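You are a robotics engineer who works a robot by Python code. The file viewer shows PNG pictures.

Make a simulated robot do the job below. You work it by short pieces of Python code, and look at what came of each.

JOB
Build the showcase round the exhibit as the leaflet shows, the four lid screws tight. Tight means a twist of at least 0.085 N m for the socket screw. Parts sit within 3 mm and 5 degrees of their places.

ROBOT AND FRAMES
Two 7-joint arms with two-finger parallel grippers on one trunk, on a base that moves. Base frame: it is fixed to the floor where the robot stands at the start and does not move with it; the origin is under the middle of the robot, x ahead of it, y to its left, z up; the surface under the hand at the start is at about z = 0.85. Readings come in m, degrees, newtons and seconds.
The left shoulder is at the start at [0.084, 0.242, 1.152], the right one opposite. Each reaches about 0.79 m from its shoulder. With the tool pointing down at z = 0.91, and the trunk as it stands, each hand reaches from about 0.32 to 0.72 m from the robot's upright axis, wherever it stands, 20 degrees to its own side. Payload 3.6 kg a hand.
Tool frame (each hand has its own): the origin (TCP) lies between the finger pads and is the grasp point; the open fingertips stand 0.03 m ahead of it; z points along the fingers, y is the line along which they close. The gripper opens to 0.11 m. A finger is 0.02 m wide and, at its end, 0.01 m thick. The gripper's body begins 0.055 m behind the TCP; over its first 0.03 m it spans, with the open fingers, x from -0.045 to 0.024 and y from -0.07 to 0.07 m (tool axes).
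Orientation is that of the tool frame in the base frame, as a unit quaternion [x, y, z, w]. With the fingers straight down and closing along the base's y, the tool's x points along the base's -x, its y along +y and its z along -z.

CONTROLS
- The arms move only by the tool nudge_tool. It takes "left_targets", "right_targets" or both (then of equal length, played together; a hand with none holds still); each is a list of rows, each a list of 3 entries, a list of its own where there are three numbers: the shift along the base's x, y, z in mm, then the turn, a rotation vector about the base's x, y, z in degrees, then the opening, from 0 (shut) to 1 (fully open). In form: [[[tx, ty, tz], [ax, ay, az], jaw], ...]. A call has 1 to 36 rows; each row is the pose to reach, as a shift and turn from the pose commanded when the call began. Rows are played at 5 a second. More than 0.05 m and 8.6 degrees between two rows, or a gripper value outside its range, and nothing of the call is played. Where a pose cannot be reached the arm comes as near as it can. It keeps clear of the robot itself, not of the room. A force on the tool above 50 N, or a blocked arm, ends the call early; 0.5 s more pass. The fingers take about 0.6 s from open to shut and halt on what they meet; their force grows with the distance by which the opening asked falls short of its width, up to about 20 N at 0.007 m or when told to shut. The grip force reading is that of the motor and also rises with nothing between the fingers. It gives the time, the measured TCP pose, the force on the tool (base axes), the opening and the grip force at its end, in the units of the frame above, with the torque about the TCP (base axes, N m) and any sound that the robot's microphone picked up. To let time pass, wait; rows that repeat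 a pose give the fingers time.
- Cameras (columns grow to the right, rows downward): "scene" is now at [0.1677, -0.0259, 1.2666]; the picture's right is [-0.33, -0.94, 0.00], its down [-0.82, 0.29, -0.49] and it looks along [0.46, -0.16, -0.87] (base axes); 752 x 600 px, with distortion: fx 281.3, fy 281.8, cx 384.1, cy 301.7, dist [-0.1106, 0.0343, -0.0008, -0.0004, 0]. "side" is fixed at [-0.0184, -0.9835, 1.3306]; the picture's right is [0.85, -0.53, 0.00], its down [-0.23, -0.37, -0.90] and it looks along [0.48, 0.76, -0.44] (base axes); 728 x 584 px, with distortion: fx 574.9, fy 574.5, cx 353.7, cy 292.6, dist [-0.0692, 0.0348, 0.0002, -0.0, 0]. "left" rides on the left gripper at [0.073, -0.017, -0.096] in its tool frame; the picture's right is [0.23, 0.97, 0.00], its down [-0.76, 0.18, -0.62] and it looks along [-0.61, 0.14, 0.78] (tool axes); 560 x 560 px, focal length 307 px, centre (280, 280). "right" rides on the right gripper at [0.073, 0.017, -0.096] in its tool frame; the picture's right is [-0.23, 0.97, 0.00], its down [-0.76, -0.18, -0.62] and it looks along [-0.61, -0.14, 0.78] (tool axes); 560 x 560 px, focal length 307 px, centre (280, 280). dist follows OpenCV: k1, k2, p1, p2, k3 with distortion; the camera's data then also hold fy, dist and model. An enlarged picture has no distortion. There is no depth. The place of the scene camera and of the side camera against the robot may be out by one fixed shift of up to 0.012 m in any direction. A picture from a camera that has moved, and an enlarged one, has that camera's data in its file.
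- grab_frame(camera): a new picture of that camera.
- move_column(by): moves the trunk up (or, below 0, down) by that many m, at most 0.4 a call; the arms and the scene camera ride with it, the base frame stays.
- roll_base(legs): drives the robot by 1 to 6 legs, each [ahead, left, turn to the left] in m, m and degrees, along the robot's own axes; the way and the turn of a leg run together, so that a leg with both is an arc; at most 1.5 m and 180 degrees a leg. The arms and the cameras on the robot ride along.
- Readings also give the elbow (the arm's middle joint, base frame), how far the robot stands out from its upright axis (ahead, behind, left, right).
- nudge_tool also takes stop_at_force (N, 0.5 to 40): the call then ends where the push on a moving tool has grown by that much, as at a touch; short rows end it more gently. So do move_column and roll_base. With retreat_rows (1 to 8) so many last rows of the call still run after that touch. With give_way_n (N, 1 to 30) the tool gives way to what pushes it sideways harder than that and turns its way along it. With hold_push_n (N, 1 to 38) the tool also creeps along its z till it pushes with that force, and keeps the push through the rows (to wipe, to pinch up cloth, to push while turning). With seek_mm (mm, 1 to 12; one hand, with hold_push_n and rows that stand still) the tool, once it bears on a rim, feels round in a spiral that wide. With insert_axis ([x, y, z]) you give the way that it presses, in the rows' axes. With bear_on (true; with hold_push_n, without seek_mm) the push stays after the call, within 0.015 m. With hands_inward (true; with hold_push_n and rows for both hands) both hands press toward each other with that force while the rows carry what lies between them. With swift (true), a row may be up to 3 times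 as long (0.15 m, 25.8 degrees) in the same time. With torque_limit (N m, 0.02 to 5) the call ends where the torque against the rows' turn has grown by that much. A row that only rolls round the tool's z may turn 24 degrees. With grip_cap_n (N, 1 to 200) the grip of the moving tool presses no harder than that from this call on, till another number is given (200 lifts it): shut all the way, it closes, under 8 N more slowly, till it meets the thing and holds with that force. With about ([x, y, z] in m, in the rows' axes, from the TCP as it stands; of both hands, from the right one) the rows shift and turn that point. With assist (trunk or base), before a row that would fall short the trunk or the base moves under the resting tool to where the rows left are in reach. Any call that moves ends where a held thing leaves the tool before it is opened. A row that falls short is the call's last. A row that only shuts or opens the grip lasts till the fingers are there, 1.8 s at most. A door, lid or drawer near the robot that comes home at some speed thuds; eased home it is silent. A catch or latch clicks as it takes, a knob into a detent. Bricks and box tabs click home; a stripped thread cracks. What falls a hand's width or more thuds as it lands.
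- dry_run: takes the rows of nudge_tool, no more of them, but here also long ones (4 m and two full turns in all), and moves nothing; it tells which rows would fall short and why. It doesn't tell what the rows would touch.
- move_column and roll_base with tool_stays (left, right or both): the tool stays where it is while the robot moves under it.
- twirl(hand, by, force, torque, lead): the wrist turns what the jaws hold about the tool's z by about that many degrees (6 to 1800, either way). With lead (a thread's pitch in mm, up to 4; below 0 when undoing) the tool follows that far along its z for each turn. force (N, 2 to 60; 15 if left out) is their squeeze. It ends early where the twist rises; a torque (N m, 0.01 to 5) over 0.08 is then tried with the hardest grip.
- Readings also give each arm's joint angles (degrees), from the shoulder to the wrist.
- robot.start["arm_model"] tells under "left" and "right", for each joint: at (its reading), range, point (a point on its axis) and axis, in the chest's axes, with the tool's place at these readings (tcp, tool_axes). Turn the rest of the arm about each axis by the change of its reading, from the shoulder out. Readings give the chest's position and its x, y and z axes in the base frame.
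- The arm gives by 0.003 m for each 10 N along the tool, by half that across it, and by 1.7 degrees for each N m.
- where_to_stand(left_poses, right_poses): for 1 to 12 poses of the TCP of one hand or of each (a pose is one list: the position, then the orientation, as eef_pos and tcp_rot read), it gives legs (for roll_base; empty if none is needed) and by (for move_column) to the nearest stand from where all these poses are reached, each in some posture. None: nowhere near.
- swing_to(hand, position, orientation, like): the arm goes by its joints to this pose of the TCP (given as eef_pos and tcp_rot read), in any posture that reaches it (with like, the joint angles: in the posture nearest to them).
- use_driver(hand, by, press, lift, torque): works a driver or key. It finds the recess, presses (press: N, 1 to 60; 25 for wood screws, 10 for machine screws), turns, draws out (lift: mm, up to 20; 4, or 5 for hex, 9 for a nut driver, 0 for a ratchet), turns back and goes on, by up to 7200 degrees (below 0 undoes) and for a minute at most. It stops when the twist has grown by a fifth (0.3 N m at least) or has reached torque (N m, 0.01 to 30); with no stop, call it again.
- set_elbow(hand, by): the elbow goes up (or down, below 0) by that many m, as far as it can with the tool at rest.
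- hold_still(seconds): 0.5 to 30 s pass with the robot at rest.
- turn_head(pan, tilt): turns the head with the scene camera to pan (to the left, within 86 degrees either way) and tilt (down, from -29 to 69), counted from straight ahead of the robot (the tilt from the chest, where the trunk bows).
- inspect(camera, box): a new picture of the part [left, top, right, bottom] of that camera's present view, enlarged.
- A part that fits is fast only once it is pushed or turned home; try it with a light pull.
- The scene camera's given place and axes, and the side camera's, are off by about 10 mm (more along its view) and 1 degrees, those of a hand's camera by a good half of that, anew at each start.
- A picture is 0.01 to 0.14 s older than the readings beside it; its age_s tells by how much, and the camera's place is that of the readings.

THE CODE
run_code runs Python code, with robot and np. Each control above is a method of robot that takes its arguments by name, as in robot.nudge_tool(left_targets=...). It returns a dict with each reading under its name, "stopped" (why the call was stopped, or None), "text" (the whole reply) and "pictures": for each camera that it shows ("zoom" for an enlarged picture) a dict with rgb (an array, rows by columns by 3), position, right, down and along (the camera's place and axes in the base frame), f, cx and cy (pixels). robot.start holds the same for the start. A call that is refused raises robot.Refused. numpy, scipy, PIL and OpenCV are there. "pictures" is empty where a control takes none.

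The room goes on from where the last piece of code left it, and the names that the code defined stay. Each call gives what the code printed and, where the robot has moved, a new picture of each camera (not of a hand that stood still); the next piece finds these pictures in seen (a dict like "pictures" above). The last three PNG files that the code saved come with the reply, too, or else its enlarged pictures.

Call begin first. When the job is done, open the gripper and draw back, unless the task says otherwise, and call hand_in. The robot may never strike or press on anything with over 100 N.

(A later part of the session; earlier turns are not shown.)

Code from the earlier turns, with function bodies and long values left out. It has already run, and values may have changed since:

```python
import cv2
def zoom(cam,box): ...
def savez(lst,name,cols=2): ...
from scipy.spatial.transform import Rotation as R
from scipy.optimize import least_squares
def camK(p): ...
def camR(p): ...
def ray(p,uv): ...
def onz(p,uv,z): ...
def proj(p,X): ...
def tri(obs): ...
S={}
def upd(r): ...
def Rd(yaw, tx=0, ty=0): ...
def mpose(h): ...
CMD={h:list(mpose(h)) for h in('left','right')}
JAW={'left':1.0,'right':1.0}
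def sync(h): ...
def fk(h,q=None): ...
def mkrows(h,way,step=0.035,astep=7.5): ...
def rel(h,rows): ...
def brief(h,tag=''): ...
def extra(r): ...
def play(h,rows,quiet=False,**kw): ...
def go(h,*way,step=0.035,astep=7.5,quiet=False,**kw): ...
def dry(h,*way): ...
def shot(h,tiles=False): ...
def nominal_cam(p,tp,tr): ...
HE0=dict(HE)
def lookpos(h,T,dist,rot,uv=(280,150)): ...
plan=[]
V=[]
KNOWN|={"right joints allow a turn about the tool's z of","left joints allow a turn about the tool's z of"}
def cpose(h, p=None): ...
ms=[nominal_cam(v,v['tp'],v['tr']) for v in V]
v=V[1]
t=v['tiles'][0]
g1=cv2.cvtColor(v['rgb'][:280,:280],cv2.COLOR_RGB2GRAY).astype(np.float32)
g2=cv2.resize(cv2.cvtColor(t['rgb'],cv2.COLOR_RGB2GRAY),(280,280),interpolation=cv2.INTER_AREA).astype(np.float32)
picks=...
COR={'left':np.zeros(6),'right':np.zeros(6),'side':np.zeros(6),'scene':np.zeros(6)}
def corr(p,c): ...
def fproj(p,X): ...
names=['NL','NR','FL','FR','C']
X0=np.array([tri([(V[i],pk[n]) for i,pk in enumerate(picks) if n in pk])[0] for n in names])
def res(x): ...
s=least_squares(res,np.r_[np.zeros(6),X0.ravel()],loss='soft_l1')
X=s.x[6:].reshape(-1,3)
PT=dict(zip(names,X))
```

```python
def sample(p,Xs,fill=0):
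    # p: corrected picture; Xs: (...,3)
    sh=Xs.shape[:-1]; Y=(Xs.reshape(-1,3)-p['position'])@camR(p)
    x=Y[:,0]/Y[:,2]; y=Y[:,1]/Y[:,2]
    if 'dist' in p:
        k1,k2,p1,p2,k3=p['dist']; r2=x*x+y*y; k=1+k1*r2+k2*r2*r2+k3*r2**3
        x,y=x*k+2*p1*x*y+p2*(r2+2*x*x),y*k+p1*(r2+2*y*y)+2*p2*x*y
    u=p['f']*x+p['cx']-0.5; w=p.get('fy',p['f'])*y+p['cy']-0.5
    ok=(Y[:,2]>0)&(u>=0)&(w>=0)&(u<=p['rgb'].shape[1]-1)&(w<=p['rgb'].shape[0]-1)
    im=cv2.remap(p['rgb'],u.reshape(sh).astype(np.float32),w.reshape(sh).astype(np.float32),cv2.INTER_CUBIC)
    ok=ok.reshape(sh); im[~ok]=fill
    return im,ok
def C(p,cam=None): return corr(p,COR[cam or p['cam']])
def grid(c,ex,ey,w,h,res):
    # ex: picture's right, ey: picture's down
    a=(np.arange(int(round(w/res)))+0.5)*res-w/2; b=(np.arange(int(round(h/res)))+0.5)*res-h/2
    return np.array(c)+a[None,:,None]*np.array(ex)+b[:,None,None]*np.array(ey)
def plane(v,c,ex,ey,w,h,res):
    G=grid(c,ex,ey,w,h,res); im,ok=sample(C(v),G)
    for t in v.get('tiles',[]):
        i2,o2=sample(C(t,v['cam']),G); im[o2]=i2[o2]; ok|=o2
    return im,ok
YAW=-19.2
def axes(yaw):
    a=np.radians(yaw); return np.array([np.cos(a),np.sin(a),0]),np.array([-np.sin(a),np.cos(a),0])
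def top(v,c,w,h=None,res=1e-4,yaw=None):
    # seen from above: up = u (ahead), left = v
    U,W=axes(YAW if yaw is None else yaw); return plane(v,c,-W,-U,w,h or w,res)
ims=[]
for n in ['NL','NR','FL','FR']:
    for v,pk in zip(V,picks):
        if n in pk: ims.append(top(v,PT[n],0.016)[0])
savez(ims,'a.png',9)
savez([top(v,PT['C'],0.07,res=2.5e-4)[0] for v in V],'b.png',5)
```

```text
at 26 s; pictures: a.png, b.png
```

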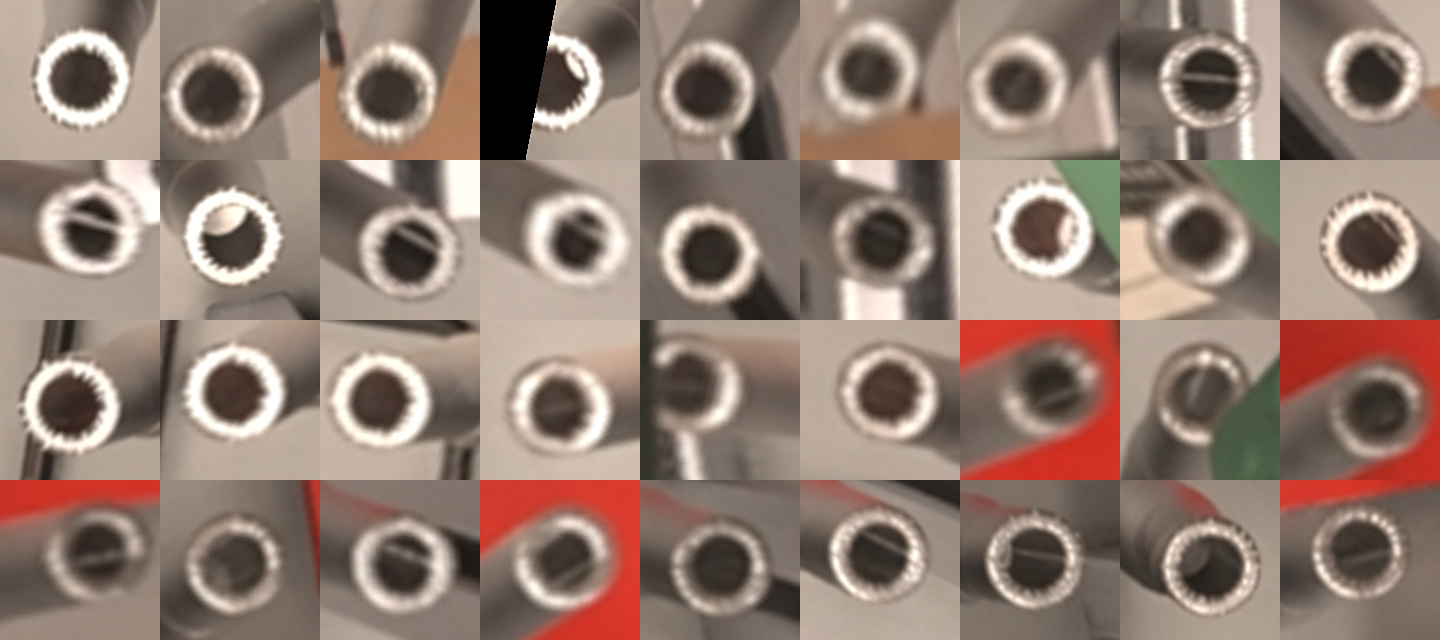

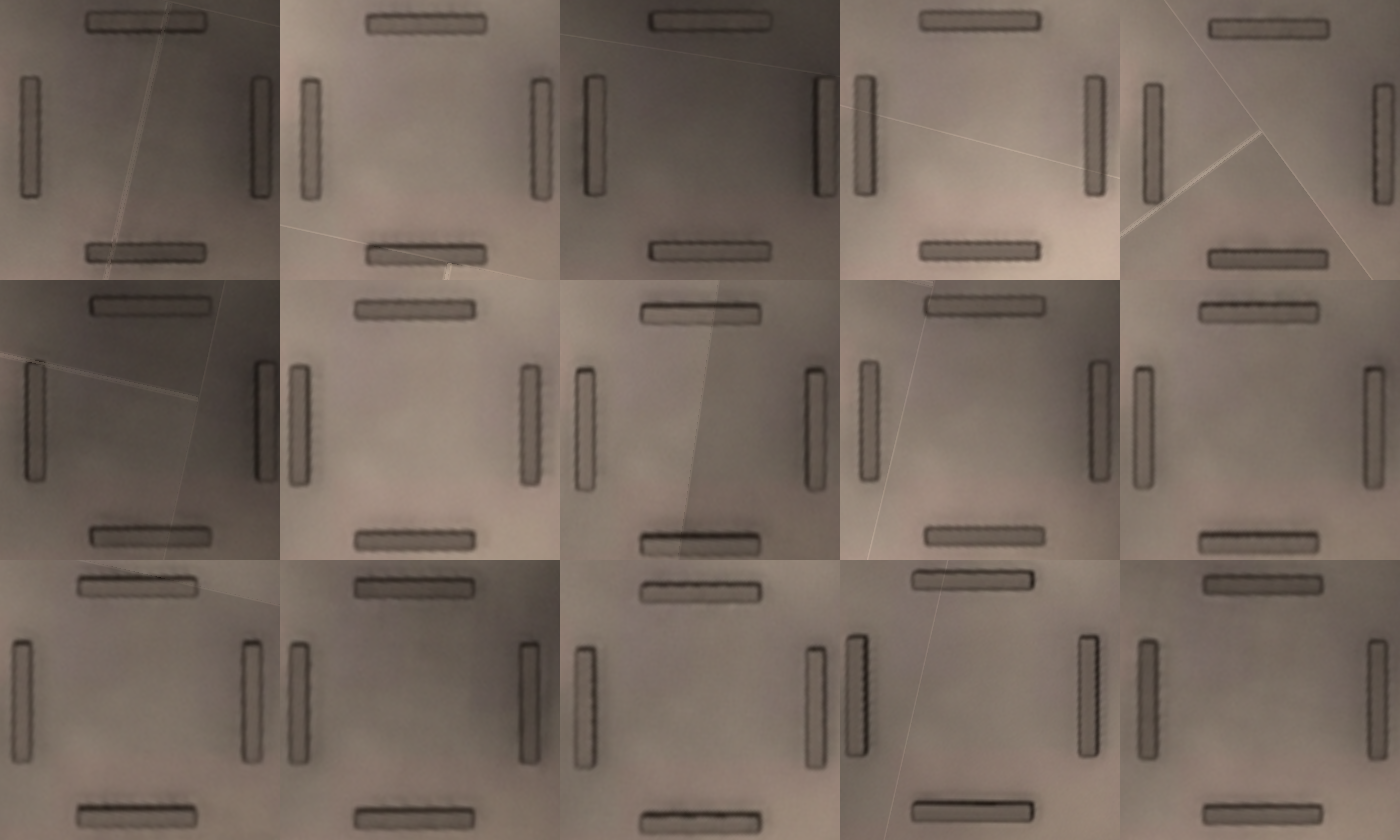

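```python
def gray(im): return cv2.cvtColor(im,cv2.COLOR_RGB2GRAY).astype(np.float32)
def subpk(m):
    i,j=np.unravel_index(np.argmax(m),m.shape); di=dj=0
    if 0<i<m.shape[0]-1: di=0.5*(m[i-1,j]-m[i+1,j])/(m[i-1,j]-2*m[i,j]+m[i+1,j])
    if 0<j<m.shape[1]-1: dj=0.5*(m[i,j-1]-m[i,j+1])/(m[i,j-1]-2*m[i,j]+m[i,j+1])
    return j+dj,i+di,m[i,j]
def ringT(res,r0,r1):
    n=int(round(r1/res))*2+2; a=(np.arange(n)+0.5-n/2)*res; rr=np.hypot(a[:,None],a[None,:])
    T=np.clip((rr-r0)/(4*res)+0.5,0,1).astype(np.float32); M=((rr<r1)&(rr>r0*0.5)).astype(np.float32); return T,M
def findT(v,c,T,M,w,res,yaw=None,pre=None):
    im,ok=top(v,c,w,res=res,yaw=yaw); g=gray(im)
    if pre: g=pre(g)
    m=cv2.matchTemplate(g,T,cv2.TM_CCOEFF_NORMED,mask=M); m[~np.isfinite(m)]=-1
    x,y,s=subpk(m); x=(x+T.shape[1]/2)*res-w/2; y=(y+T.shape[0]/2)*res-w/2
    U,W=axes(YAW if yaw is None else yaw); return np.array(c)-W*x-U*y,s,ok.mean()
def findrod(v,c,w=0.018):
    T,M=ringT(1e-4,0.0029,0.0043); return findT(v,c,T,M,w,1e-4)
def hp(g): return g-cv2.GaussianBlur(g,(0,0),5)
def ribT(horiz,res=2.5e-4):
    n,m=int(0.036/res),int(0.012/res); T=np.ones((m,n),np.float32)
    x=(np.arange(n)+.5-n/2)*res;y=(np.arange(m)+.5-m/2)*res
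    d=np.maximum(np.abs(x)[None,:]-0.0149,np.abs(y)[:,None]-0.0022); T=1-np.exp(-(d/0.0005)**2); T=T.astype(np.float32)
    return T if horiz else T.T.copy()
U,W=axes(YAW)
for n,d in dict(rF=U,rN=-U,rL=W,rR=-W).items(): PT[n]=PT['C']+d*0.0288
def detect(v,names):
    o={}
    for n in names:
        if n[0]=='r':
            T=ribT(n in('rF','rN')); X,s,ok=findT(v,PT[n],T,np.ones_like(T),0.052,2.5e-4,pre=hp); good=s>0.4
        else:
            X,s,ok=findrod(v,PT[n]); good=s>0.75
        if good and ok>0.95: o[n]=fproj(C(v),X)[0]
    return o
OBS=[detect(v,[n for n in pk if n!='C']+['rF','rN','rL','rR']) for v,pk in zip(V,picks)]
print([list(o) for o in OBS])
def withpose(v,p,r,h):
    q=dict(v); q['position']=p+r.apply(HE0[h][0]); q['right'],q['down'],q['along']=(r*HE0[h][1]).as_matrix().T; return q
def BA(Vs,OBS,h,sp=0.0007,sr=0.15,free=True,fixed={}):
    nm=sorted({n for o in OBS for n in o}); X0=np.array([PT[n] for n in nm]); nv=len(Vs)
    def f(x):
        X=x[6:6+3*len(nm)].reshape(-1,3); D=x[6+3*len(nm):].reshape(-1,6) if free else np.zeros((nv,6)); o=[]
        for v,ob,d in zip(Vs,OBS,D):
            q=corr(corr(v,d),x[:6])
            if ob: o.append(((fproj(q,X[[nm.index(n) for n in ob]])-np.array(list(ob.values())))/0.25).ravel())
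        k=sum(map(len,o))
        if free: o.append((D/np.r_[[sp]*3,[np.radians(sr)]*3]).ravel())
        for n,P in fixed.items():
            if n in nm: o.append((X[nm.index(n)]-P)/0.0002)
        f.k=k; return np.concatenate(o)
    s=least_squares(f,np.r_[COR[h],X0.ravel(),np.zeros(6*nv if free else 0)],loss='soft_l1',x_scale=0.001)
    D=s.x[6+3*len(nm):].reshape(-1,6)
    print('pix rms',np.std(s.fun[:f.k])*0.25,'cor',s.x[:3]*1000,np.degrees(s.x[3:6]), 'pose res',(D[:,:3].std(0)*1000,np.degrees(D[:,3:].std(0))) if free else '')
    return s.x[:6],dict(zip(nm,s.x[6:6+3*len(nm)].reshape(-1,3))),D
for free in(False,True):
    a=BA(V,OBS,'right',free=free)
    b=BA([withpose(v,v['tp'],v['tr'],'right') for v in V],OBS,'right',free=free)
    c=BA([withpose(v,v['cp'],v['cr'],'right') for v in V[:8]],OBS[:8],'right',free=free)
print(a[1]);print(b[1])
```

```text
[['NR', 'rF', 'rN', 'rL', 'rR'], ['NR', 'FL', 'rF', 'rN', 'rL', 'rR'], ['NR', 'FR', 'rF', 'rN', 'rL', 'rR'], ['FL', 'rF', 'rN', 'rL', 'rR'], ['NR', 'FR', 'FL', 'rF', 'rN', 'rL', 'rR'], ['NL', 'NR', 'FR', 'rF', 'rN', 'rL', 'rR'], ['NL', 'NR', 'FR', 'rF', 'rN', 'rL', 'rR'], ['NL', 'FR', 'rF', 'rN', 'rL', 'rR'], ['NR', 'FR', 'rF', 'rN', 'rL', 'rR'], ['FL', 'NL', 'FR', 'rF', 'rN', 'rL', 'rR'], ['FL', 'NL', 'FR', 'rF', 'rN', 'rL', 'rR'], ['FL', 'NL', 'FR', 'rF', 'rN', 'rL', 'rR'], ['FR', 'FL', 'rF', 'rN', 'rL', 'rR'], ['rF', 'rN', 'rL', 'rR'], ['FR', 'FL', 'rF', 'rN', 'rL', 'rR']]
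pix rms 0.6122363724323556 cor [-0.7832  0.4543 -5.5871] [ 0.5269 -0.2635 -0.3475] pose res 
pix rms 0.7563870613302494 cor [-1.9669  0.8617 -8.5216] [ 0.4738 -0.2909 -0.112 ] pose res 
pix rms 0.7168919712373545 cor [ 0.6747 -2.2005 -4.5012] [ 0.2421 -0.7197 -0.0776] pose res 
pix rms 0.040860638067057 cor [-0.1494  0.1298 -4.0901] [ 0.5497 -0.4314 -0.1283] pose res (array([0.3666, 0.315 , 0.6163]), array([0.0493, 0.0676, 0.0412]))
pix rms 0.04179375534640852 cor [-1.1127  0.6151 -6.7712] [ 0.5152 -0.3193 -0.2619] pose res (array([0.2979, 0.5036, 0.5819]), array([0.077 , 0.0772, 0.0616]))
pix rms 0.04697738730284746 cor [ 0.3519 -1.0175 -4.854 ] [ 0.3369 -0.4395 -0.543 ] pose res (array([0.1525, 0.2533, 0.2394]), array([0.1252, 0.0406, 0.0663]))
{'FL': array([ 0.465 , -0.1111,  1.0604]), 'FR': array([ 0.3809, -0.3452,  1.0603]), 'NL': array([ 0.3059, -0.054 ,  1.0605]), 'NR': array([ 0.222 , -0.288 ,  1.0608]), 'rF': array([ 0.3701, -0.2091,  0.8649]), 'rL': array([ 0.353 , -0.1729,  0.865 ]), 'rN': array([ 0.3168, -0.19  ,  0.8649]), 'rR': array([ 0.3339, -0.2262,  0.8649])}
{'FL': array([ 0.4645, -0.1099,  1.0617]), 'FR': array([ 0.3806, -0.3455,  1.0616]), 'NL': array([ 0.3041, -0.0527,  1.061 ]), 'NR': array([ 0.2208, -0.2884,  1.0623]), 'rF': array([ 0.3694, -0.2089,  0.8644]), 'rL': array([ 0.3521, -0.1725,  0.8644]), 'rN': array([ 0.3157, -0.1898,  0.8644]), 'rR': array([ 0.333 , -0.2262,  0.8644])}
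at 26 s; pictures: none, as the robot has not moved
```

```python
import time
t0=time.time()
A=[]
for i in range(10):
    upd(robot.turn_head(pan=-19+(i%2),tilt=60))
    p,r=mpose('right'); p2,r2=cpose('right')
    A.append(np.r_[(p-CMD['right'][0])*1000,(r*CMD['right'][1].inv()).as_rotvec(degrees=True),(p2-CMD['right'][0])*1000,(r2*CMD['right'][1].inv()).as_rotvec(degrees=True),S['clock']])
A=np.array(A); print(A.round(2)); print(A.mean(0).round(2)); print(A.std(0).round(2)); print(time.time()-t0)
for i in range(3):
    upd(robot.hold_still(seconds=0.5)); print(mpose('right')[0],cpose('right')[0])
```

```text
[[-2.3   1.3   0.3  -0.04  0.19 -0.13 -2.47 -0.87  0.03 -0.06  0.11 -0.28 26.9 ]
 [-2.4   1.3   0.3  -0.04  0.19 -0.13 -2.47 -0.77  0.13 -0.06  0.11 -0.28 27.9 ]
 [-2.4   1.3   0.3  -0.04  0.19 -0.13 -2.47 -0.77  0.13 -0.06  0.11 -0.28 28.9 ]
 [-2.4   1.3   0.3  -0.04  0.19 -0.13 -2.46 -0.77  0.13 -0.06  0.1  -0.28 29.9 ]
 [-2.4   1.3   0.3  -0.04  0.19 -0.13 -2.47 -0.77  0.13 -0.06  0.11 -0.28 30.9 ]
 [-2.4   1.3   0.3  -0.04  0.19 -0.13 -2.47 -0.77  0.13 -0.06  0.11 -0.28 31.9 ]
 [-2.4   1.3   0.3  -0.04  0.19 -0.13 -2.47 -0.77  0.13 -0.06  0.11 -0.28 32.9 ]
 [-2.4   1.3   0.3  -0.04  0.19 -0.13 -2.46 -0.77  0.13 -0.06  0.1  -0.28 33.9 ]
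 [-2.4   1.3   0.3  -0.04  0.19 -0.13 -2.46 -0.77  0.13 -0.06  0.1  -0.28 34.9 ]
 [-2.4   1.3   0.3  -0.04  0.19 -0.13 -2.47 -0.77  0.13 -0.06  0.11 -0.28 36.  ]]
[-2.39  1.3   0.3  -0.04  0.19 -0.13 -2.47 -0.78  0.12 -0.06  0.11 -0.28 31.41]
[0.03 0.   0.   0.   0.   0.   0.   0.03 0.03 0.   0.   0.   2.89]
15.065832376480103
[ 0.4176 -0.1987  1.2003] [ 0.4175 -0.2008  1.2001]
[ 0.4176 -0.1987  1.2003] [ 0.4175 -0.2008  1.2001]
[ 0.4176 -0.1987  1.2003] [ 0.4175 -0.2008  1.2001]
at 37 s; pictures: scene, side
```

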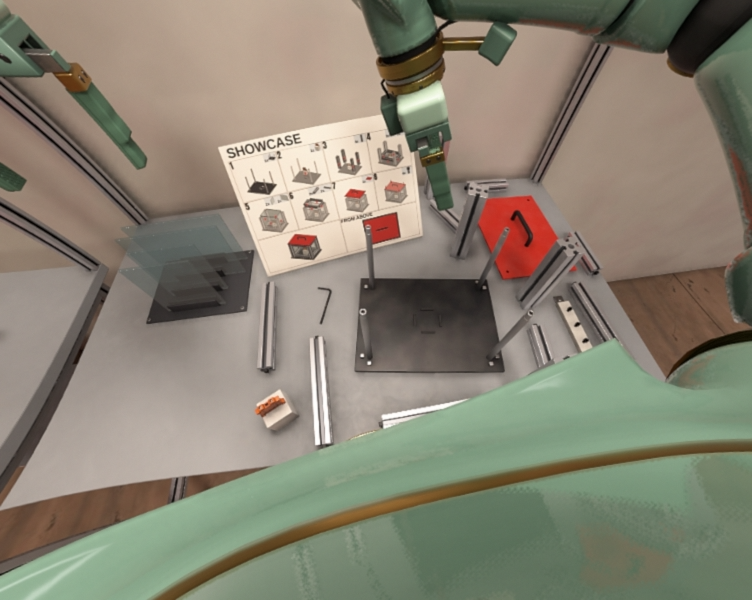

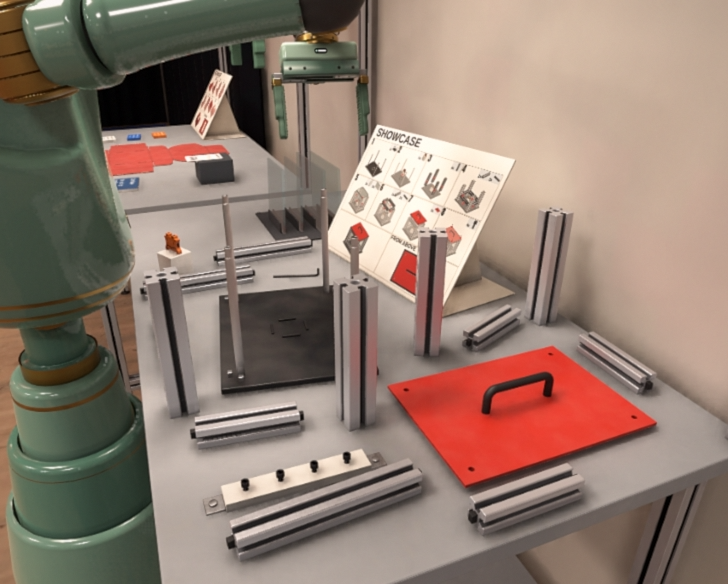

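```python
ms=[nominal_cam(v,v['tp'],v['tr']) for v in V]
HE0['right']=(np.mean([m[0] for m in ms],0),R.concatenate([m[1] for m in ms]).mean()); print(HE0['right'][0],HE0['right'][1].as_matrix().T)
def avgpose(v):
    h=v['cam']; p2,r2=cpose(h,v); return (p2+v['tp'])/2,R.concatenate([r2,v['tr']]).mean()
VA=[withpose(v,*avgpose(v),'right') for v in V]
a=BA(VA,OBS,'right',sp=0.0005,sr=0.08)
COR['right']=a[0]; PT.update(a[1]); print(a[1])
for x,y in [('NL','NR'),('FL','FR'),('NL','FL'),('NR','FR')]: d=PT[y]-PT[x]; print(x,y,np.linalg.norm(d),np.degrees(np.arctan2(d[1],d[0])))
def toolcam(p,h):
    q=withpose(p,np.zeros(3),R.identity(),h); return corr(q,COR[h])
print(toolcam(V[0],'right')['position'])
r=go('right',([0.42,-0.2,1.22],Rd(-109)),([0.42,-0.2,1.22],Rd(-19)))
FZ={}
for j in (1.0,0.3):
    go('right',(None,None,j),(None,None,j),(None,None,j),(None,None,j))
    tc=toolcam(V[0],'right'); op=S['right_opening']
    for sgn in(-1,1):
        uv=fproj(tc,[0,sgn*(op/2+0.004),0.027])[0]; z=zoom('right',[int(uv[0])-47,int(uv[1])-47,int(uv[0])+47,int(uv[1])+47]); z['op']=op; FZ[j,sgn]=z
ims=[]
for (j,sgn),z in FZ.items():
    im=z['rgb'].copy(); tc=toolcam(z,'right'); op=z['op']
    P=[[x,sgn*(op/2+y),0.03] for x,y in[(-.01,0),(.01,0),(.01,.01),(-.01,.01)]]
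    cv2.polylines(im,[np.round((fproj(tc,P)-.5)*16).astype(np.int32)],True,(255,0,0),1,cv2.LINE_AA,4)
    for x in(-.01,.01): cv2.polylines(im,[np.round((fproj(tc,[[x,sgn*op/2,0.03],[x,sgn*op/2,0.0]])-.5)*16).astype(np.int32)],False,(255,255,0),1,cv2.LINE_AA,4)
    ims.append(im)
savez(ims,'a.png')
```

```text
[ 0.0729  0.0169 -0.0957] [[-0.2272  0.9738 -0.0005]
 [-0.7613 -0.178  -0.6235]
 [-0.6073 -0.1413  0.7818]]
pix rms 0.052029911944231004 cor [-0.5491  0.6627 -5.6042] [ 0.5492 -0.3834 -0.1727] pose res (array([0.219 , 0.2956, 0.4196]), array([0.0406, 0.0517, 0.029 ]))
{'FL': array([ 0.4649, -0.1105,  1.0612]), 'FR': array([ 0.3807, -0.3455,  1.061 ]), 'NL': array([ 0.3049, -0.0532,  1.0608]), 'NR': array([ 0.2211, -0.2883,  1.0615]), 'rF': array([ 0.3698, -0.209 ,  0.8646]), 'rL': array([ 0.3525, -0.1726,  0.8646]), 'rN': array([ 0.3162, -0.1898,  0.8645]), 'rR': array([ 0.3334, -0.2262,  0.8645])}
NL NR 0.24956765983773976 -109.62531957718586
FL FR 0.24957815712588488 -109.70986939257111
NL FL 0.1698773439855117 -19.715920279545404
NR FR 0.16950925264295805 -19.719872194871535
[ 0.0759  0.017  -0.1005]
right t=45.5 p=[ 0.4177 -0.1984  1.2195] err=[-2.3  1.6 -0.5] rerr=[ 0.   0.2 -0. ] F=[-0.1, -0.1, -0.4] T=[0.02, -0.01, 0.0] op=0.1102 g=0.1 q=[123, 44, -108, 110, -102, 104, -132] elb=[ 0.26 -0.44  1.42]
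   >> left_mean force: [0.21, 0.16, 0.24]
   >> right_mean force: [0.04, 0.15, -0.09]
right t=46.5 p=[ 0.4178 -0.1985  1.2192] err=[-2.2  1.5 -0.8] rerr=[ 0.1  0.3 -0.2] F=[-0.3, -0.1, -0.4] T=[0.02, -0.01, 0.0] op=0.1102 g=0.1 q=[123, 44, -108, 110, -102, 104, -132] elb=[ 0.26 -0.44  1.42]
   >> left_mean force: [0.24, 0.11, -0.07]
   >> right_mean force: [-0.04, 0.2, 0.16]
right t=48.0 p=[ 0.4178 -0.1984  1.2197] err=[-2.2  1.6 -0.3] rerr=[ 0.   0.  -0.2] F=[-0.4, 0.8, -0.2] T=[0.01, 0.02, 0.02] op=0.0329 g=0.1 q=[123, 44, -108, 110, -102, 104, -132] elb=[ 0.26 -0.44  1.42]
at 48 s; pictures: scene, right, side, a.png
```

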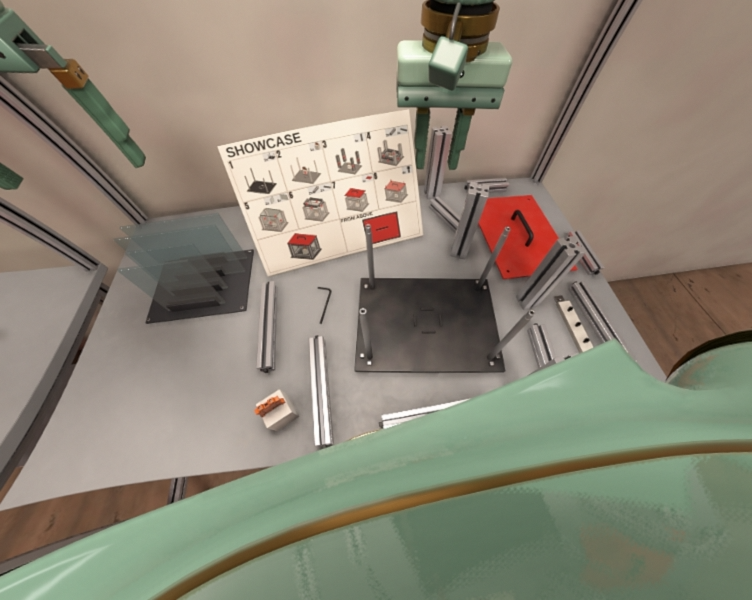

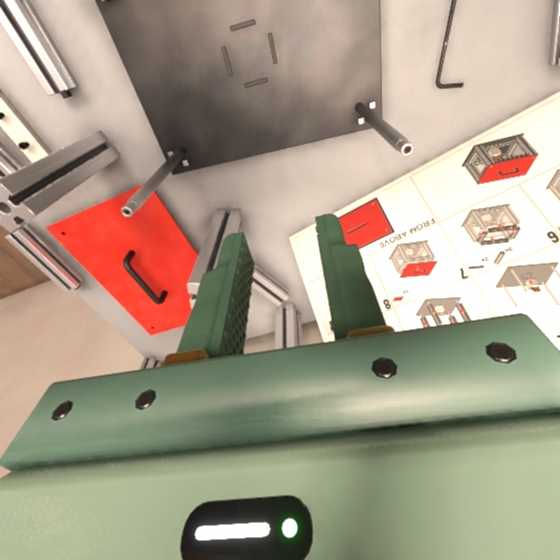

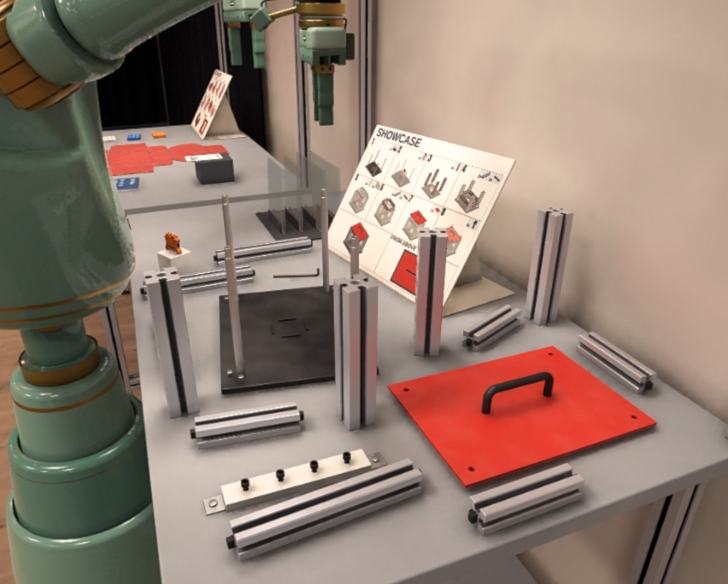

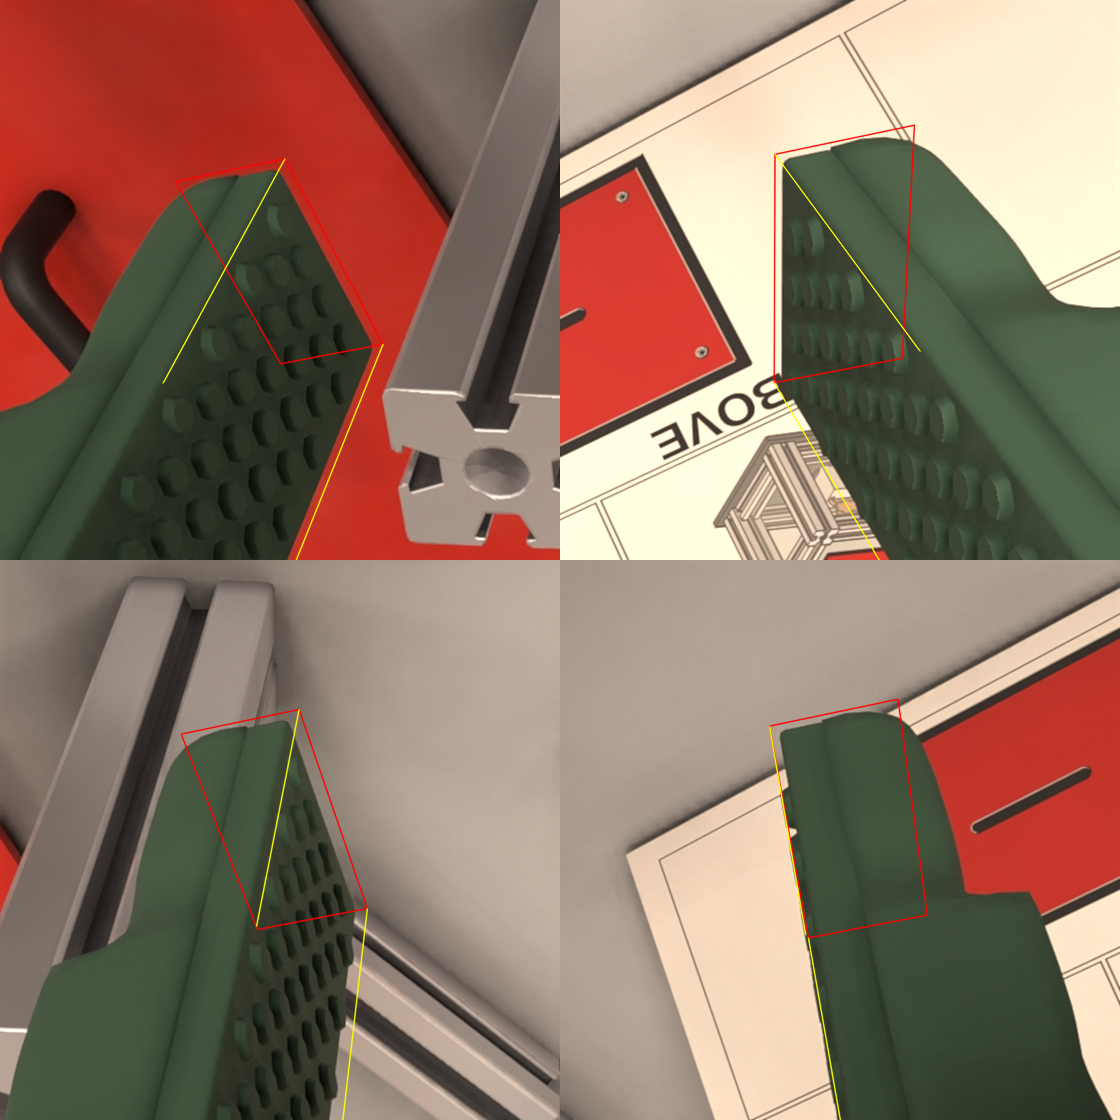

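```python
KNOWN|={'left_mean force','right_mean force'}
YAW=-19.69; U,W=axes(YAW); PC=np.mean([PT[n] for n in('NL','NR','FL','FR')],0); PC[2]=0; print(PC)
def PW(u,w,z): return PC+U*u+W*w+np.array([0,0,z])
def toP(X): d=np.array(X)-PC; return np.array([d@U,d@W,d[2]])
ZR=1.0611
for n,(a,b) in dict(NL=(-1,1),NR=(-1,-1),FL=(1,1),FR=(1,-1)).items(): PT[n]=PW(a*0.085,b*0.125,ZR)
for n,(a,b) in dict(rF=(1,0),rN=(-1,0),rL=(0,1),rR=(0,-1)).items(): PT[n]=PW(a*0.0285,b*0.0285,0.8643)
MAP={n:PT[n].copy() for n in PT if n!='C'}
def est(h):
    p,r=mpose(h); p2,r2=cpose(h); return (p+p2)/2,R.concatenate([r,r2]).mean()
def sync(h,g=1.0):
    p,r=est(h); p0,r0=CMD[h]; CMD[h]=[p0+(p-p0)*g,R.from_rotvec((r*r0.inv()).as_rotvec()*g)*r0]
sync('right',0.9)
go('right',([0.36,-0.46,1.25],Rd(-19),1.0))
sync('left')
pl=[([0.40,0.0,1.22],Rd(-60,0,0)),([0.40,-0.08,1.2],Rd(-109,0,0)),([0.38,-0.15,1.2],Rd(-109,0,20)),([0.42,-0.12,1.2],Rd(-150,0,10)),([0.40,-0.12,1.2],Rd(-19,0,10)),([0.36,-0.1,1.2],Rd(-19,15,0)),([0.40,-0.12,1.2],Rd(20,0,20))]
dry('left',*pl)
```

```text
[ 0.3429 -0.1994  0.    ]
   >> right hand out of reach, approached as far as the arm can: row 8 (row 8: joint 3, 7 at its end (1 is at the shoulder); short by 0.035 m and 0.0 degrees)
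OFF right t=50.2 p=[ 0.3665 -0.4284  1.2471] err=[ 6.5 31.6 -2.9] rerr=[ 0.1  0.1 -0.2] F=[0.1, -0.3, -0.5] T=[0.02, 0.03, -0.04] op=0.1099 g=0.1 q=[162, 74, -146, 109, -111, 118, -173] elb=[ 0.1  -0.54  1.4 ]
left hand would fall short: row 8, 9 (row 8: joint 2 at its end (1 is at the shoulder); short by 0.01 m and 3.0 degrees; another posture of the arm reaches the last pose; with assist the robot looks for a place from which the rows are in reach)
at 50 s; pictures: scene, right, side
```

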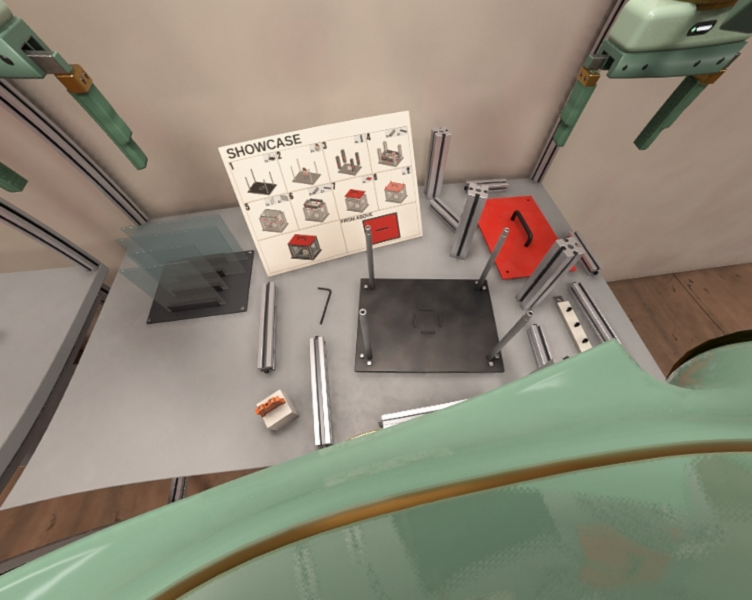

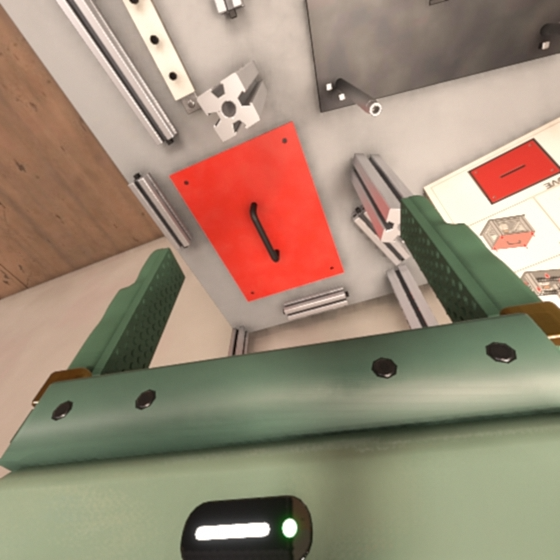

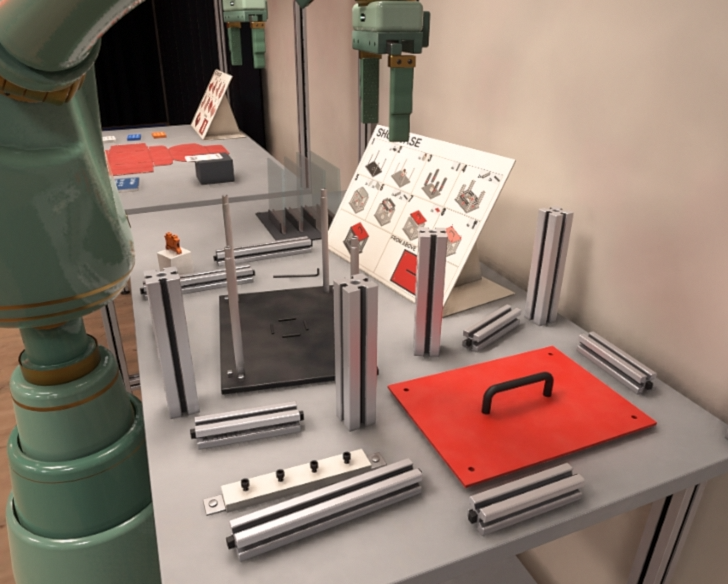

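```python
def play(h,rows,quiet=False,gain=0.3,**kw):
    r=None
    while rows:
        k=0
        while k<min(36,len(rows)) and (rows[k][1]*CMD[h][1].inv()).magnitude()<np.radians(170): k+=1
        part,rows=rows[:k],rows[k:]
        r=upd(robot.nudge_tool(**{h+'_targets':rel(h,part)},**kw))
        JAW[h]=part[-1][2]; extra(r)
        if r['stopped']:
            brief(h,'STOP '); sync(h); r['bad']=True; return r
        CMD[h]=[part[-1][0].copy(),part[-1][1]]
        if 'out of reach' in r['text']:
            brief(h,'SHORT '); sync(h); r['bad']=True; return r
    r['bad']=False
    if not quiet: brief(h)
    if any(k in kw for k in('hold_push_n','give_way_n')): sync(h)
    elif gain and np.linalg.norm(S[h+'_wrist_force'][:2])<3 and S[h+'_wrist_force'][2]<3: sync(h,gain)
    return r
sync('right')
VR=[shot('right',True)]
VL=[]
pl=[([0.40,0.0,1.22],Rd(-60,0,0)),([0.40,-0.06,1.2],Rd(-109,0,0)),([0.38,-0.13,1.2],Rd(-109,0,15)),([0.40,-0.1,1.2],Rd(-150,0,10)),([0.40,-0.08,1.2],Rd(-19,0,10)),([0.36,-0.1,1.2],Rd(-19,-15,0)),([0.38,-0.12,1.2],Rd(10,0,20)),([0.35,-0.05,1.17],Rd(-60,-10,-10))]
for p,rot in pl:
    r=go('left',(p,rot))
    VL.append(shot('left',True))
savez([v['rgb'] for v in VL],'a.png',4)
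```

```text
left t=52.7 p=[0.399  0.0002 1.2204] err=[-1.   0.2  0.4] rerr=[ 0.1 -0.1 -0. ] F=[0.4, 0.7, -0.2] T=[-0.02, 0.03, -0.02] op=0.11 g=0.2 q=[111, 13, -92, 97, 142, -110, 59] elb=[0.34 0.28 1.4 ]
left t=54.5 p=[ 0.3995 -0.0604  1.2004] err=[-0.5 -0.4  0.4] rerr=[-0.1  0.2 -0.4] F=[-0.5, -0.1, 0.5] T=[0.01, -0.06, -0.03] op=0.11 g=0.2 q=[100, 2, -83, 87, 138, -120, 18] elb=[0.35 0.22 1.35]
left t=55.7 p=[ 0.379 -0.128  1.201] err=[-1.  2.  1.] rerr=[ 0.1 -0.2  0.3] F=[0.0, 0.4, -0.7] T=[0.0, -0.01, -0.02] op=0.11 g=0.0 q=[107, -19, -92, 67, 146, -129, 24] elb=[0.32 0.11 1.38]
left t=57.5 p=[ 0.4011 -0.1005  1.1999] err=[ 1.1 -0.5 -0.1] rerr=[ 0.1  0.  -0.1] F=[-0.1, 0.7, 0.7] T=[-0.04, -0.02, 0.02] op=0.11 g=0.0 q=[95, -9, -78, 81, 132, -137, -10] elb=[0.35 0.17 1.33]
left t=61.6 p=[ 0.4013 -0.0812  1.2017] err=[ 1.3 -1.2  1.7] rerr=[-0.2 -0.1 -0. ] F=[0.8, 0.3, -0.4] T=[0.0, -0.04, 0.01] op=0.11 g=0.0 q=[114, -6, -103, 72, 157, -107, 89] elb=[0.33 0.18 1.41]
left t=63.3 p=[ 0.359  -0.1006  1.201 ] err=[-1.  -0.6  1. ] rerr=[ 0.1 -0.1 -0. ] F=[-0.5, 0.3, 0.4] T=[-0.05, -0.01, -0.01] op=0.11 g=0.0 q=[121, -15, -105, 80, 150, -108, 104] elb=[0.3  0.13 1.45]
left t=65.5 p=[ 0.3798 -0.1196  1.2007] err=[-0.2  0.4  0.7] rerr=[-0.2  0.1  0.1] F=[1.2, 0.1, 0.3] T=[-0.01, 0.0, -0.03] op=0.11 g=0.1 q=[104, -9, -91, 65, 159, -114, 123] elb=[0.34 0.16 1.36]
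left t=68.2 p=[ 0.3506 -0.0503  1.1701] err=[ 0.6 -0.3  0.1] rerr=[-0.2 -0.  -0.1] F=[0.0, -0.4, 0.2] T=[-0.01, 0.02, 0.01] op=0.11 g=0.1 q=[93, 6, -82, 112, 120, -121, 85] elb=[0.35 0.24 1.31]
at 68 s; pictures: scene, left, side
```

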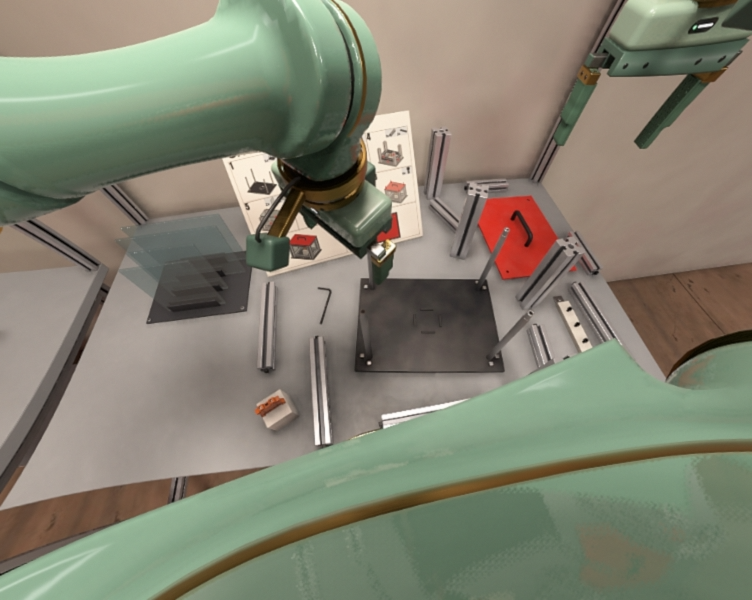

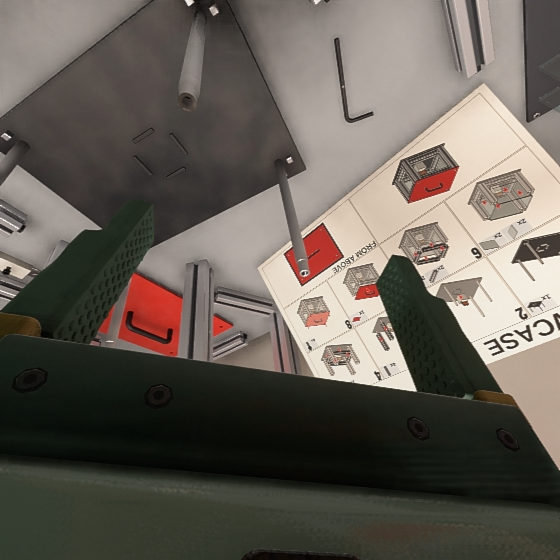

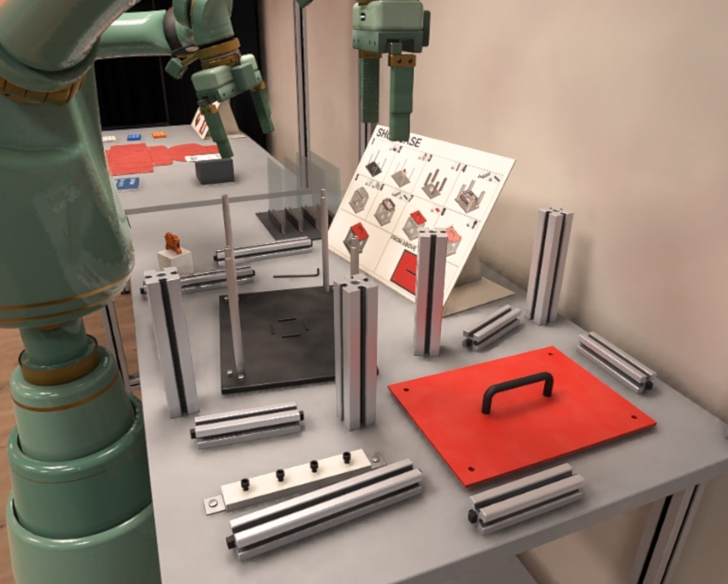

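```python
ms=[nominal_cam(v,v['tp'],v['tr']) for v in VL]
print(np.mean([m[0] for m in ms],0),R.concatenate([m[1] for m in ms]).mean().as_matrix().T)
Mx=np.diag([1,-1,1.]); Rm=HE0['right'][1].as_matrix()
HE0['left']=(HE0['right'][0]*[1,-1,1],R.from_matrix(Mx@Rm@np.diag([-1,1,1.]))); print(HE0['left'][0],HE0['left'][1].as_matrix().T)
VLA=[withpose(v,*avgpose(v),'left') for v in VL]
def detect(v,names,w=0.018,wr=0.052,th=0.75):
    o={}
    for n in names:
        if n[0]=='r':
            T=ribT(n in('rF','rN')); X,s,ok=findT(v,PT[n],T,np.ones_like(T),wr,2.5e-4,pre=hp); good=s>0.4
        else:
            X,s,ok=findrod(v,PT[n],w); good=s>th
        if good and ok>0.95: o[n]=fproj(C(v),X)[0]
    return o
OL=[detect(v,list(MAP),0.03,0.062) for v in VLA]; print([list(o) for o in OL])
a=BA(VLA,OL,'left',sp=0.0005,sr=0.08,fixed=MAP); COR['left']=a[0]
OL=[detect(v,list(MAP),0.016,0.046,0.7) for v in VLA]; print([list(o) for o in OL])
a=BA(VLA,OL,'left',sp=0.0005,sr=0.08,fixed=MAP); COR['left']=a[0]
print(toolcam(VL[0],'left')['position'])
ims=[]
for v in VLA:
    ims+= [top(v,PT[n],0.02)[0] for n in['NL','NR','FL','FR']]+[top(v,PW(0,0,0.8643),0.08,res=4e-4)[0]]
savez(ims,'a.png',5)
ims=[]
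op=S['left_opening']
for sgn in(-1,1):
    tc=toolcam(VL[0],'left'); uv=fproj(tc,[0,sgn*(op/2+0.004),0.027])[0]; z=zoom('left',[int(uv[0])-47,int(uv[1])-47,int(uv[0])+47,int(uv[1])+47])
    im=z['rgb'].copy(); tc=toolcam(z,'left')
    P=[[x,sgn*(op/2+y),0.03] for x,y in[(-.01,0),(.01,0),(.01,.01),(-.01,.01)]]
    cv2.polylines(im,[np.round((fproj(tc,P)-.5)*16).astype(np.int32)],True,(255,0,0),1,cv2.LINE_AA,4)
    ims.append(im)
savez(ims,'b.png')
```

```text
[ 0.073  -0.0171 -0.0954] [[ 0.2272  0.9738 -0.0001]
 [-0.7617  0.1777 -0.6231]
 [-0.6068  0.1416  0.7821]]
[ 0.0729 -0.0169 -0.0957] [[ 0.2272  0.9738  0.0005]
 [-0.7613  0.178  -0.6235]
 [-0.6073  0.1413  0.7818]]
[['NL', 'rF', 'rN', 'rL', 'rR'], ['NL', 'FL', 'rF', 'rN', 'rL', 'rR'], ['rF', 'rN', 'rL', 'rR'], ['rF', 'rN', 'rL', 'rR'], ['FL', 'rF', 'rN', 'rL', 'rR'], ['FL', 'rF', 'rN', 'rL', 'rR'], ['NL', 'FL', 'rF', 'rN', 'rL', 'rR'], ['rF', 'rN', 'rL', 'rR']]
pix rms 0.42541932497070045 cor [ 1.4671 -3.1831 -0.9769] [ 0.3562  0.38   -0.397 ] pose res (array([0.3271, 0.3001, 0.1767]), array([0.0884, 0.0623, 0.0103]))
[['NL', 'rF', 'rN', 'rL', 'rR'], ['NL', 'FL', 'rF', 'rN', 'rL', 'rR'], ['FL', 'rF', 'rN', 'rL', 'rR'], ['rF', 'rN', 'rL', 'rR'], ['FL', 'rF', 'rN', 'rL', 'rR'], ['FL', 'rF', 'rN', 'rL', 'rR'], ['NL', 'FL', 'rF', 'rN', 'rL', 'rR'], ['NL', 'rF', 'rN', 'rL', 'rR']]
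pix rms 0.27408606053083023 cor [ 1.5262 -2.9648 -0.6971] [ 0.4054  0.3678 -0.3863] pose res (array([0.3281, 0.5235, 0.209 ]), array([0.0736, 0.0608, 0.0218]))
[ 0.0759 -0.016  -0.0944]
at 68 s; pictures: a.png, b.png
```

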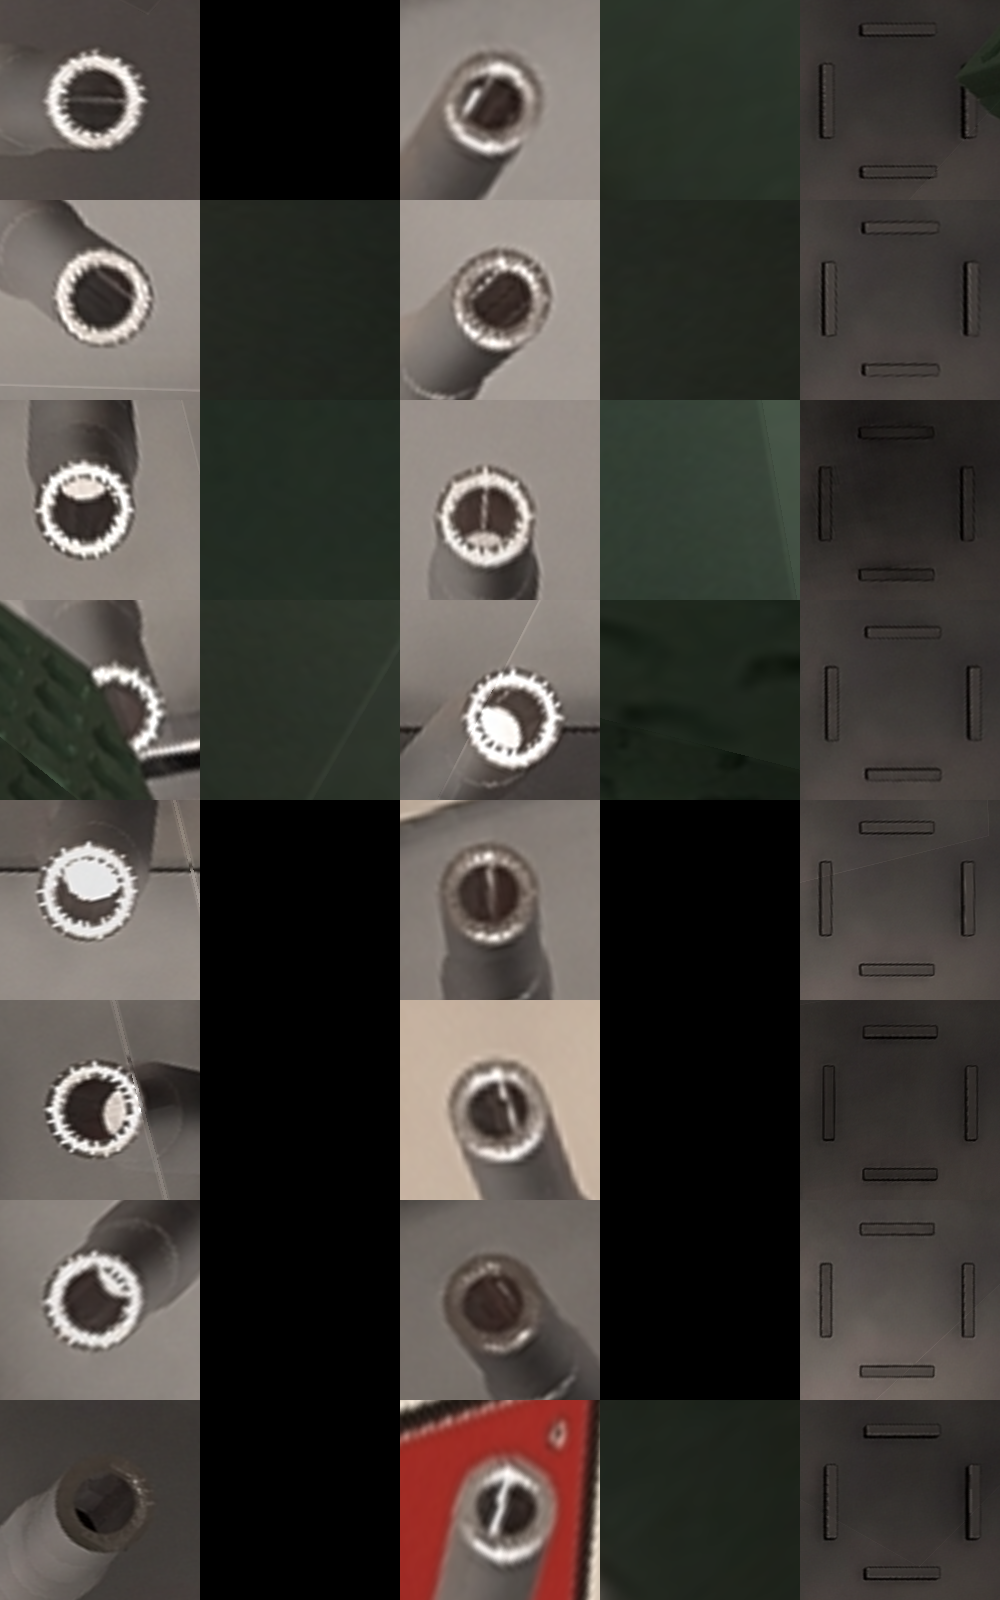

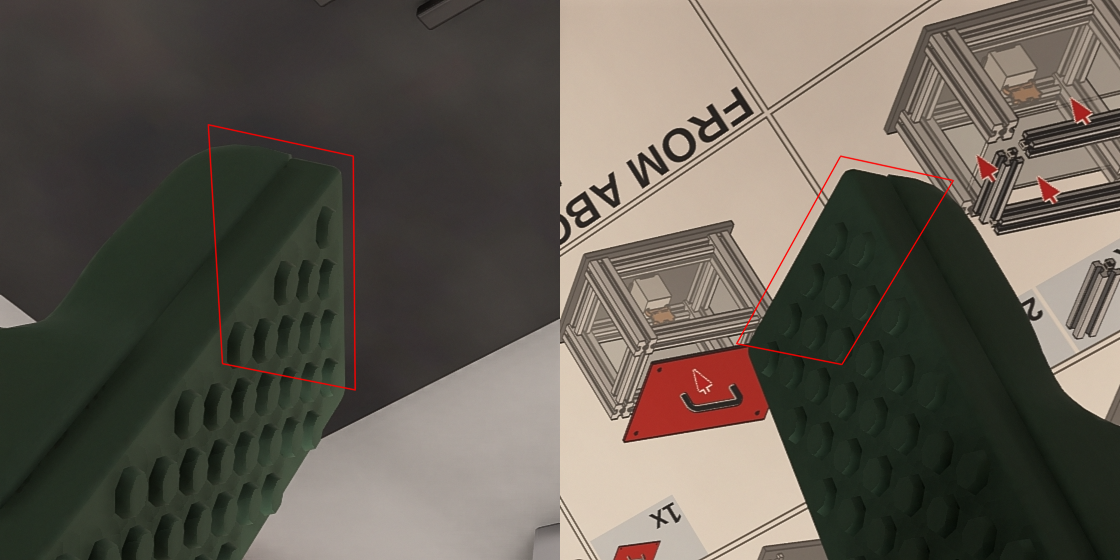

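```python
aR=BA(VA,OBS,'right',sp=0.0005,sr=0.08,fixed=MAP); 
VB=[corr(v,d) for v,d in zip(VA,aR[2])]
for v,d in zip(VB,aR[2]): v['tiles']=[dict(t,position=v['position'],right=v['right'],down=v['down'],along=v['along']) for t in v['tiles']]
COR['right']=aR[0]
def fixtiles(v):
    v['tiles']=[dict(t,position=v['position'],right=v['right'],down=v['down'],along=v['along']) for t in v.get('tiles',[])]; return v
def look(h,tiles=True):
    v=shot(h,tiles); return fixtiles(withpose(v,*avgpose(v),h))
X,e=tri([(C(VB[13]),(53,106)),(C(VB[14]),(106,110)),(C(VB[9]),(481,97)),(C(VB[6]),(528,222)),(C(VB[8]),(499,218))]); print(X,e)
def ticks(im,res,step=0.01,col=(0,255,255),lab=True):
    im=im.copy(); h,w=im.shape[:2]; n=int(max(h,w)*res/2/step)+1
    for i in range(-n,n+1):
        x=int(w/2+i*step/res); y=int(h/2+i*step/res)
        for j in range(-n,n+1):
            yy=int(h/2+j*step/res)
            if 0<=x<w and 0<=yy<h: cv2.drawMarker(im,(x,yy),(255,0,255) if i==0 and j==0 else col,cv2.MARKER_CROSS,9 if i==j==0 else 3,1)
    return im
savez([ticks(top(VB[i],X,0.07,res=1.25e-4)[0],1.25e-4) for i in(13,14,9,6)],'a.png',2)
savez([ticks(top(VB[i],PW(a*0.085,b*0.125,0.8665),0.06,res=1.5e-4)[0],1.5e-4) for i,a,b in[(3,-1,-1),(9,1,1),(10,1,-1),(6,-1,1),(4,1,1),(1,-1,-1)]],'b.png',3)
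```

```text
pix rms 0.05471990480919136 cor [-0.5493  0.7237 -6.0033] [ 0.5433 -0.3888 -0.1685] pose res (array([0.2181, 0.3096, 0.4206]), array([0.0406, 0.0502, 0.028 ]))
[ 0.5064 -0.3617  1.0477] [np.float64(1.1), np.float64(1.3), np.float64(0.9), np.float64(1.3), np.float64(0.6)]
at 68 s; pictures: a.png, b.png
```

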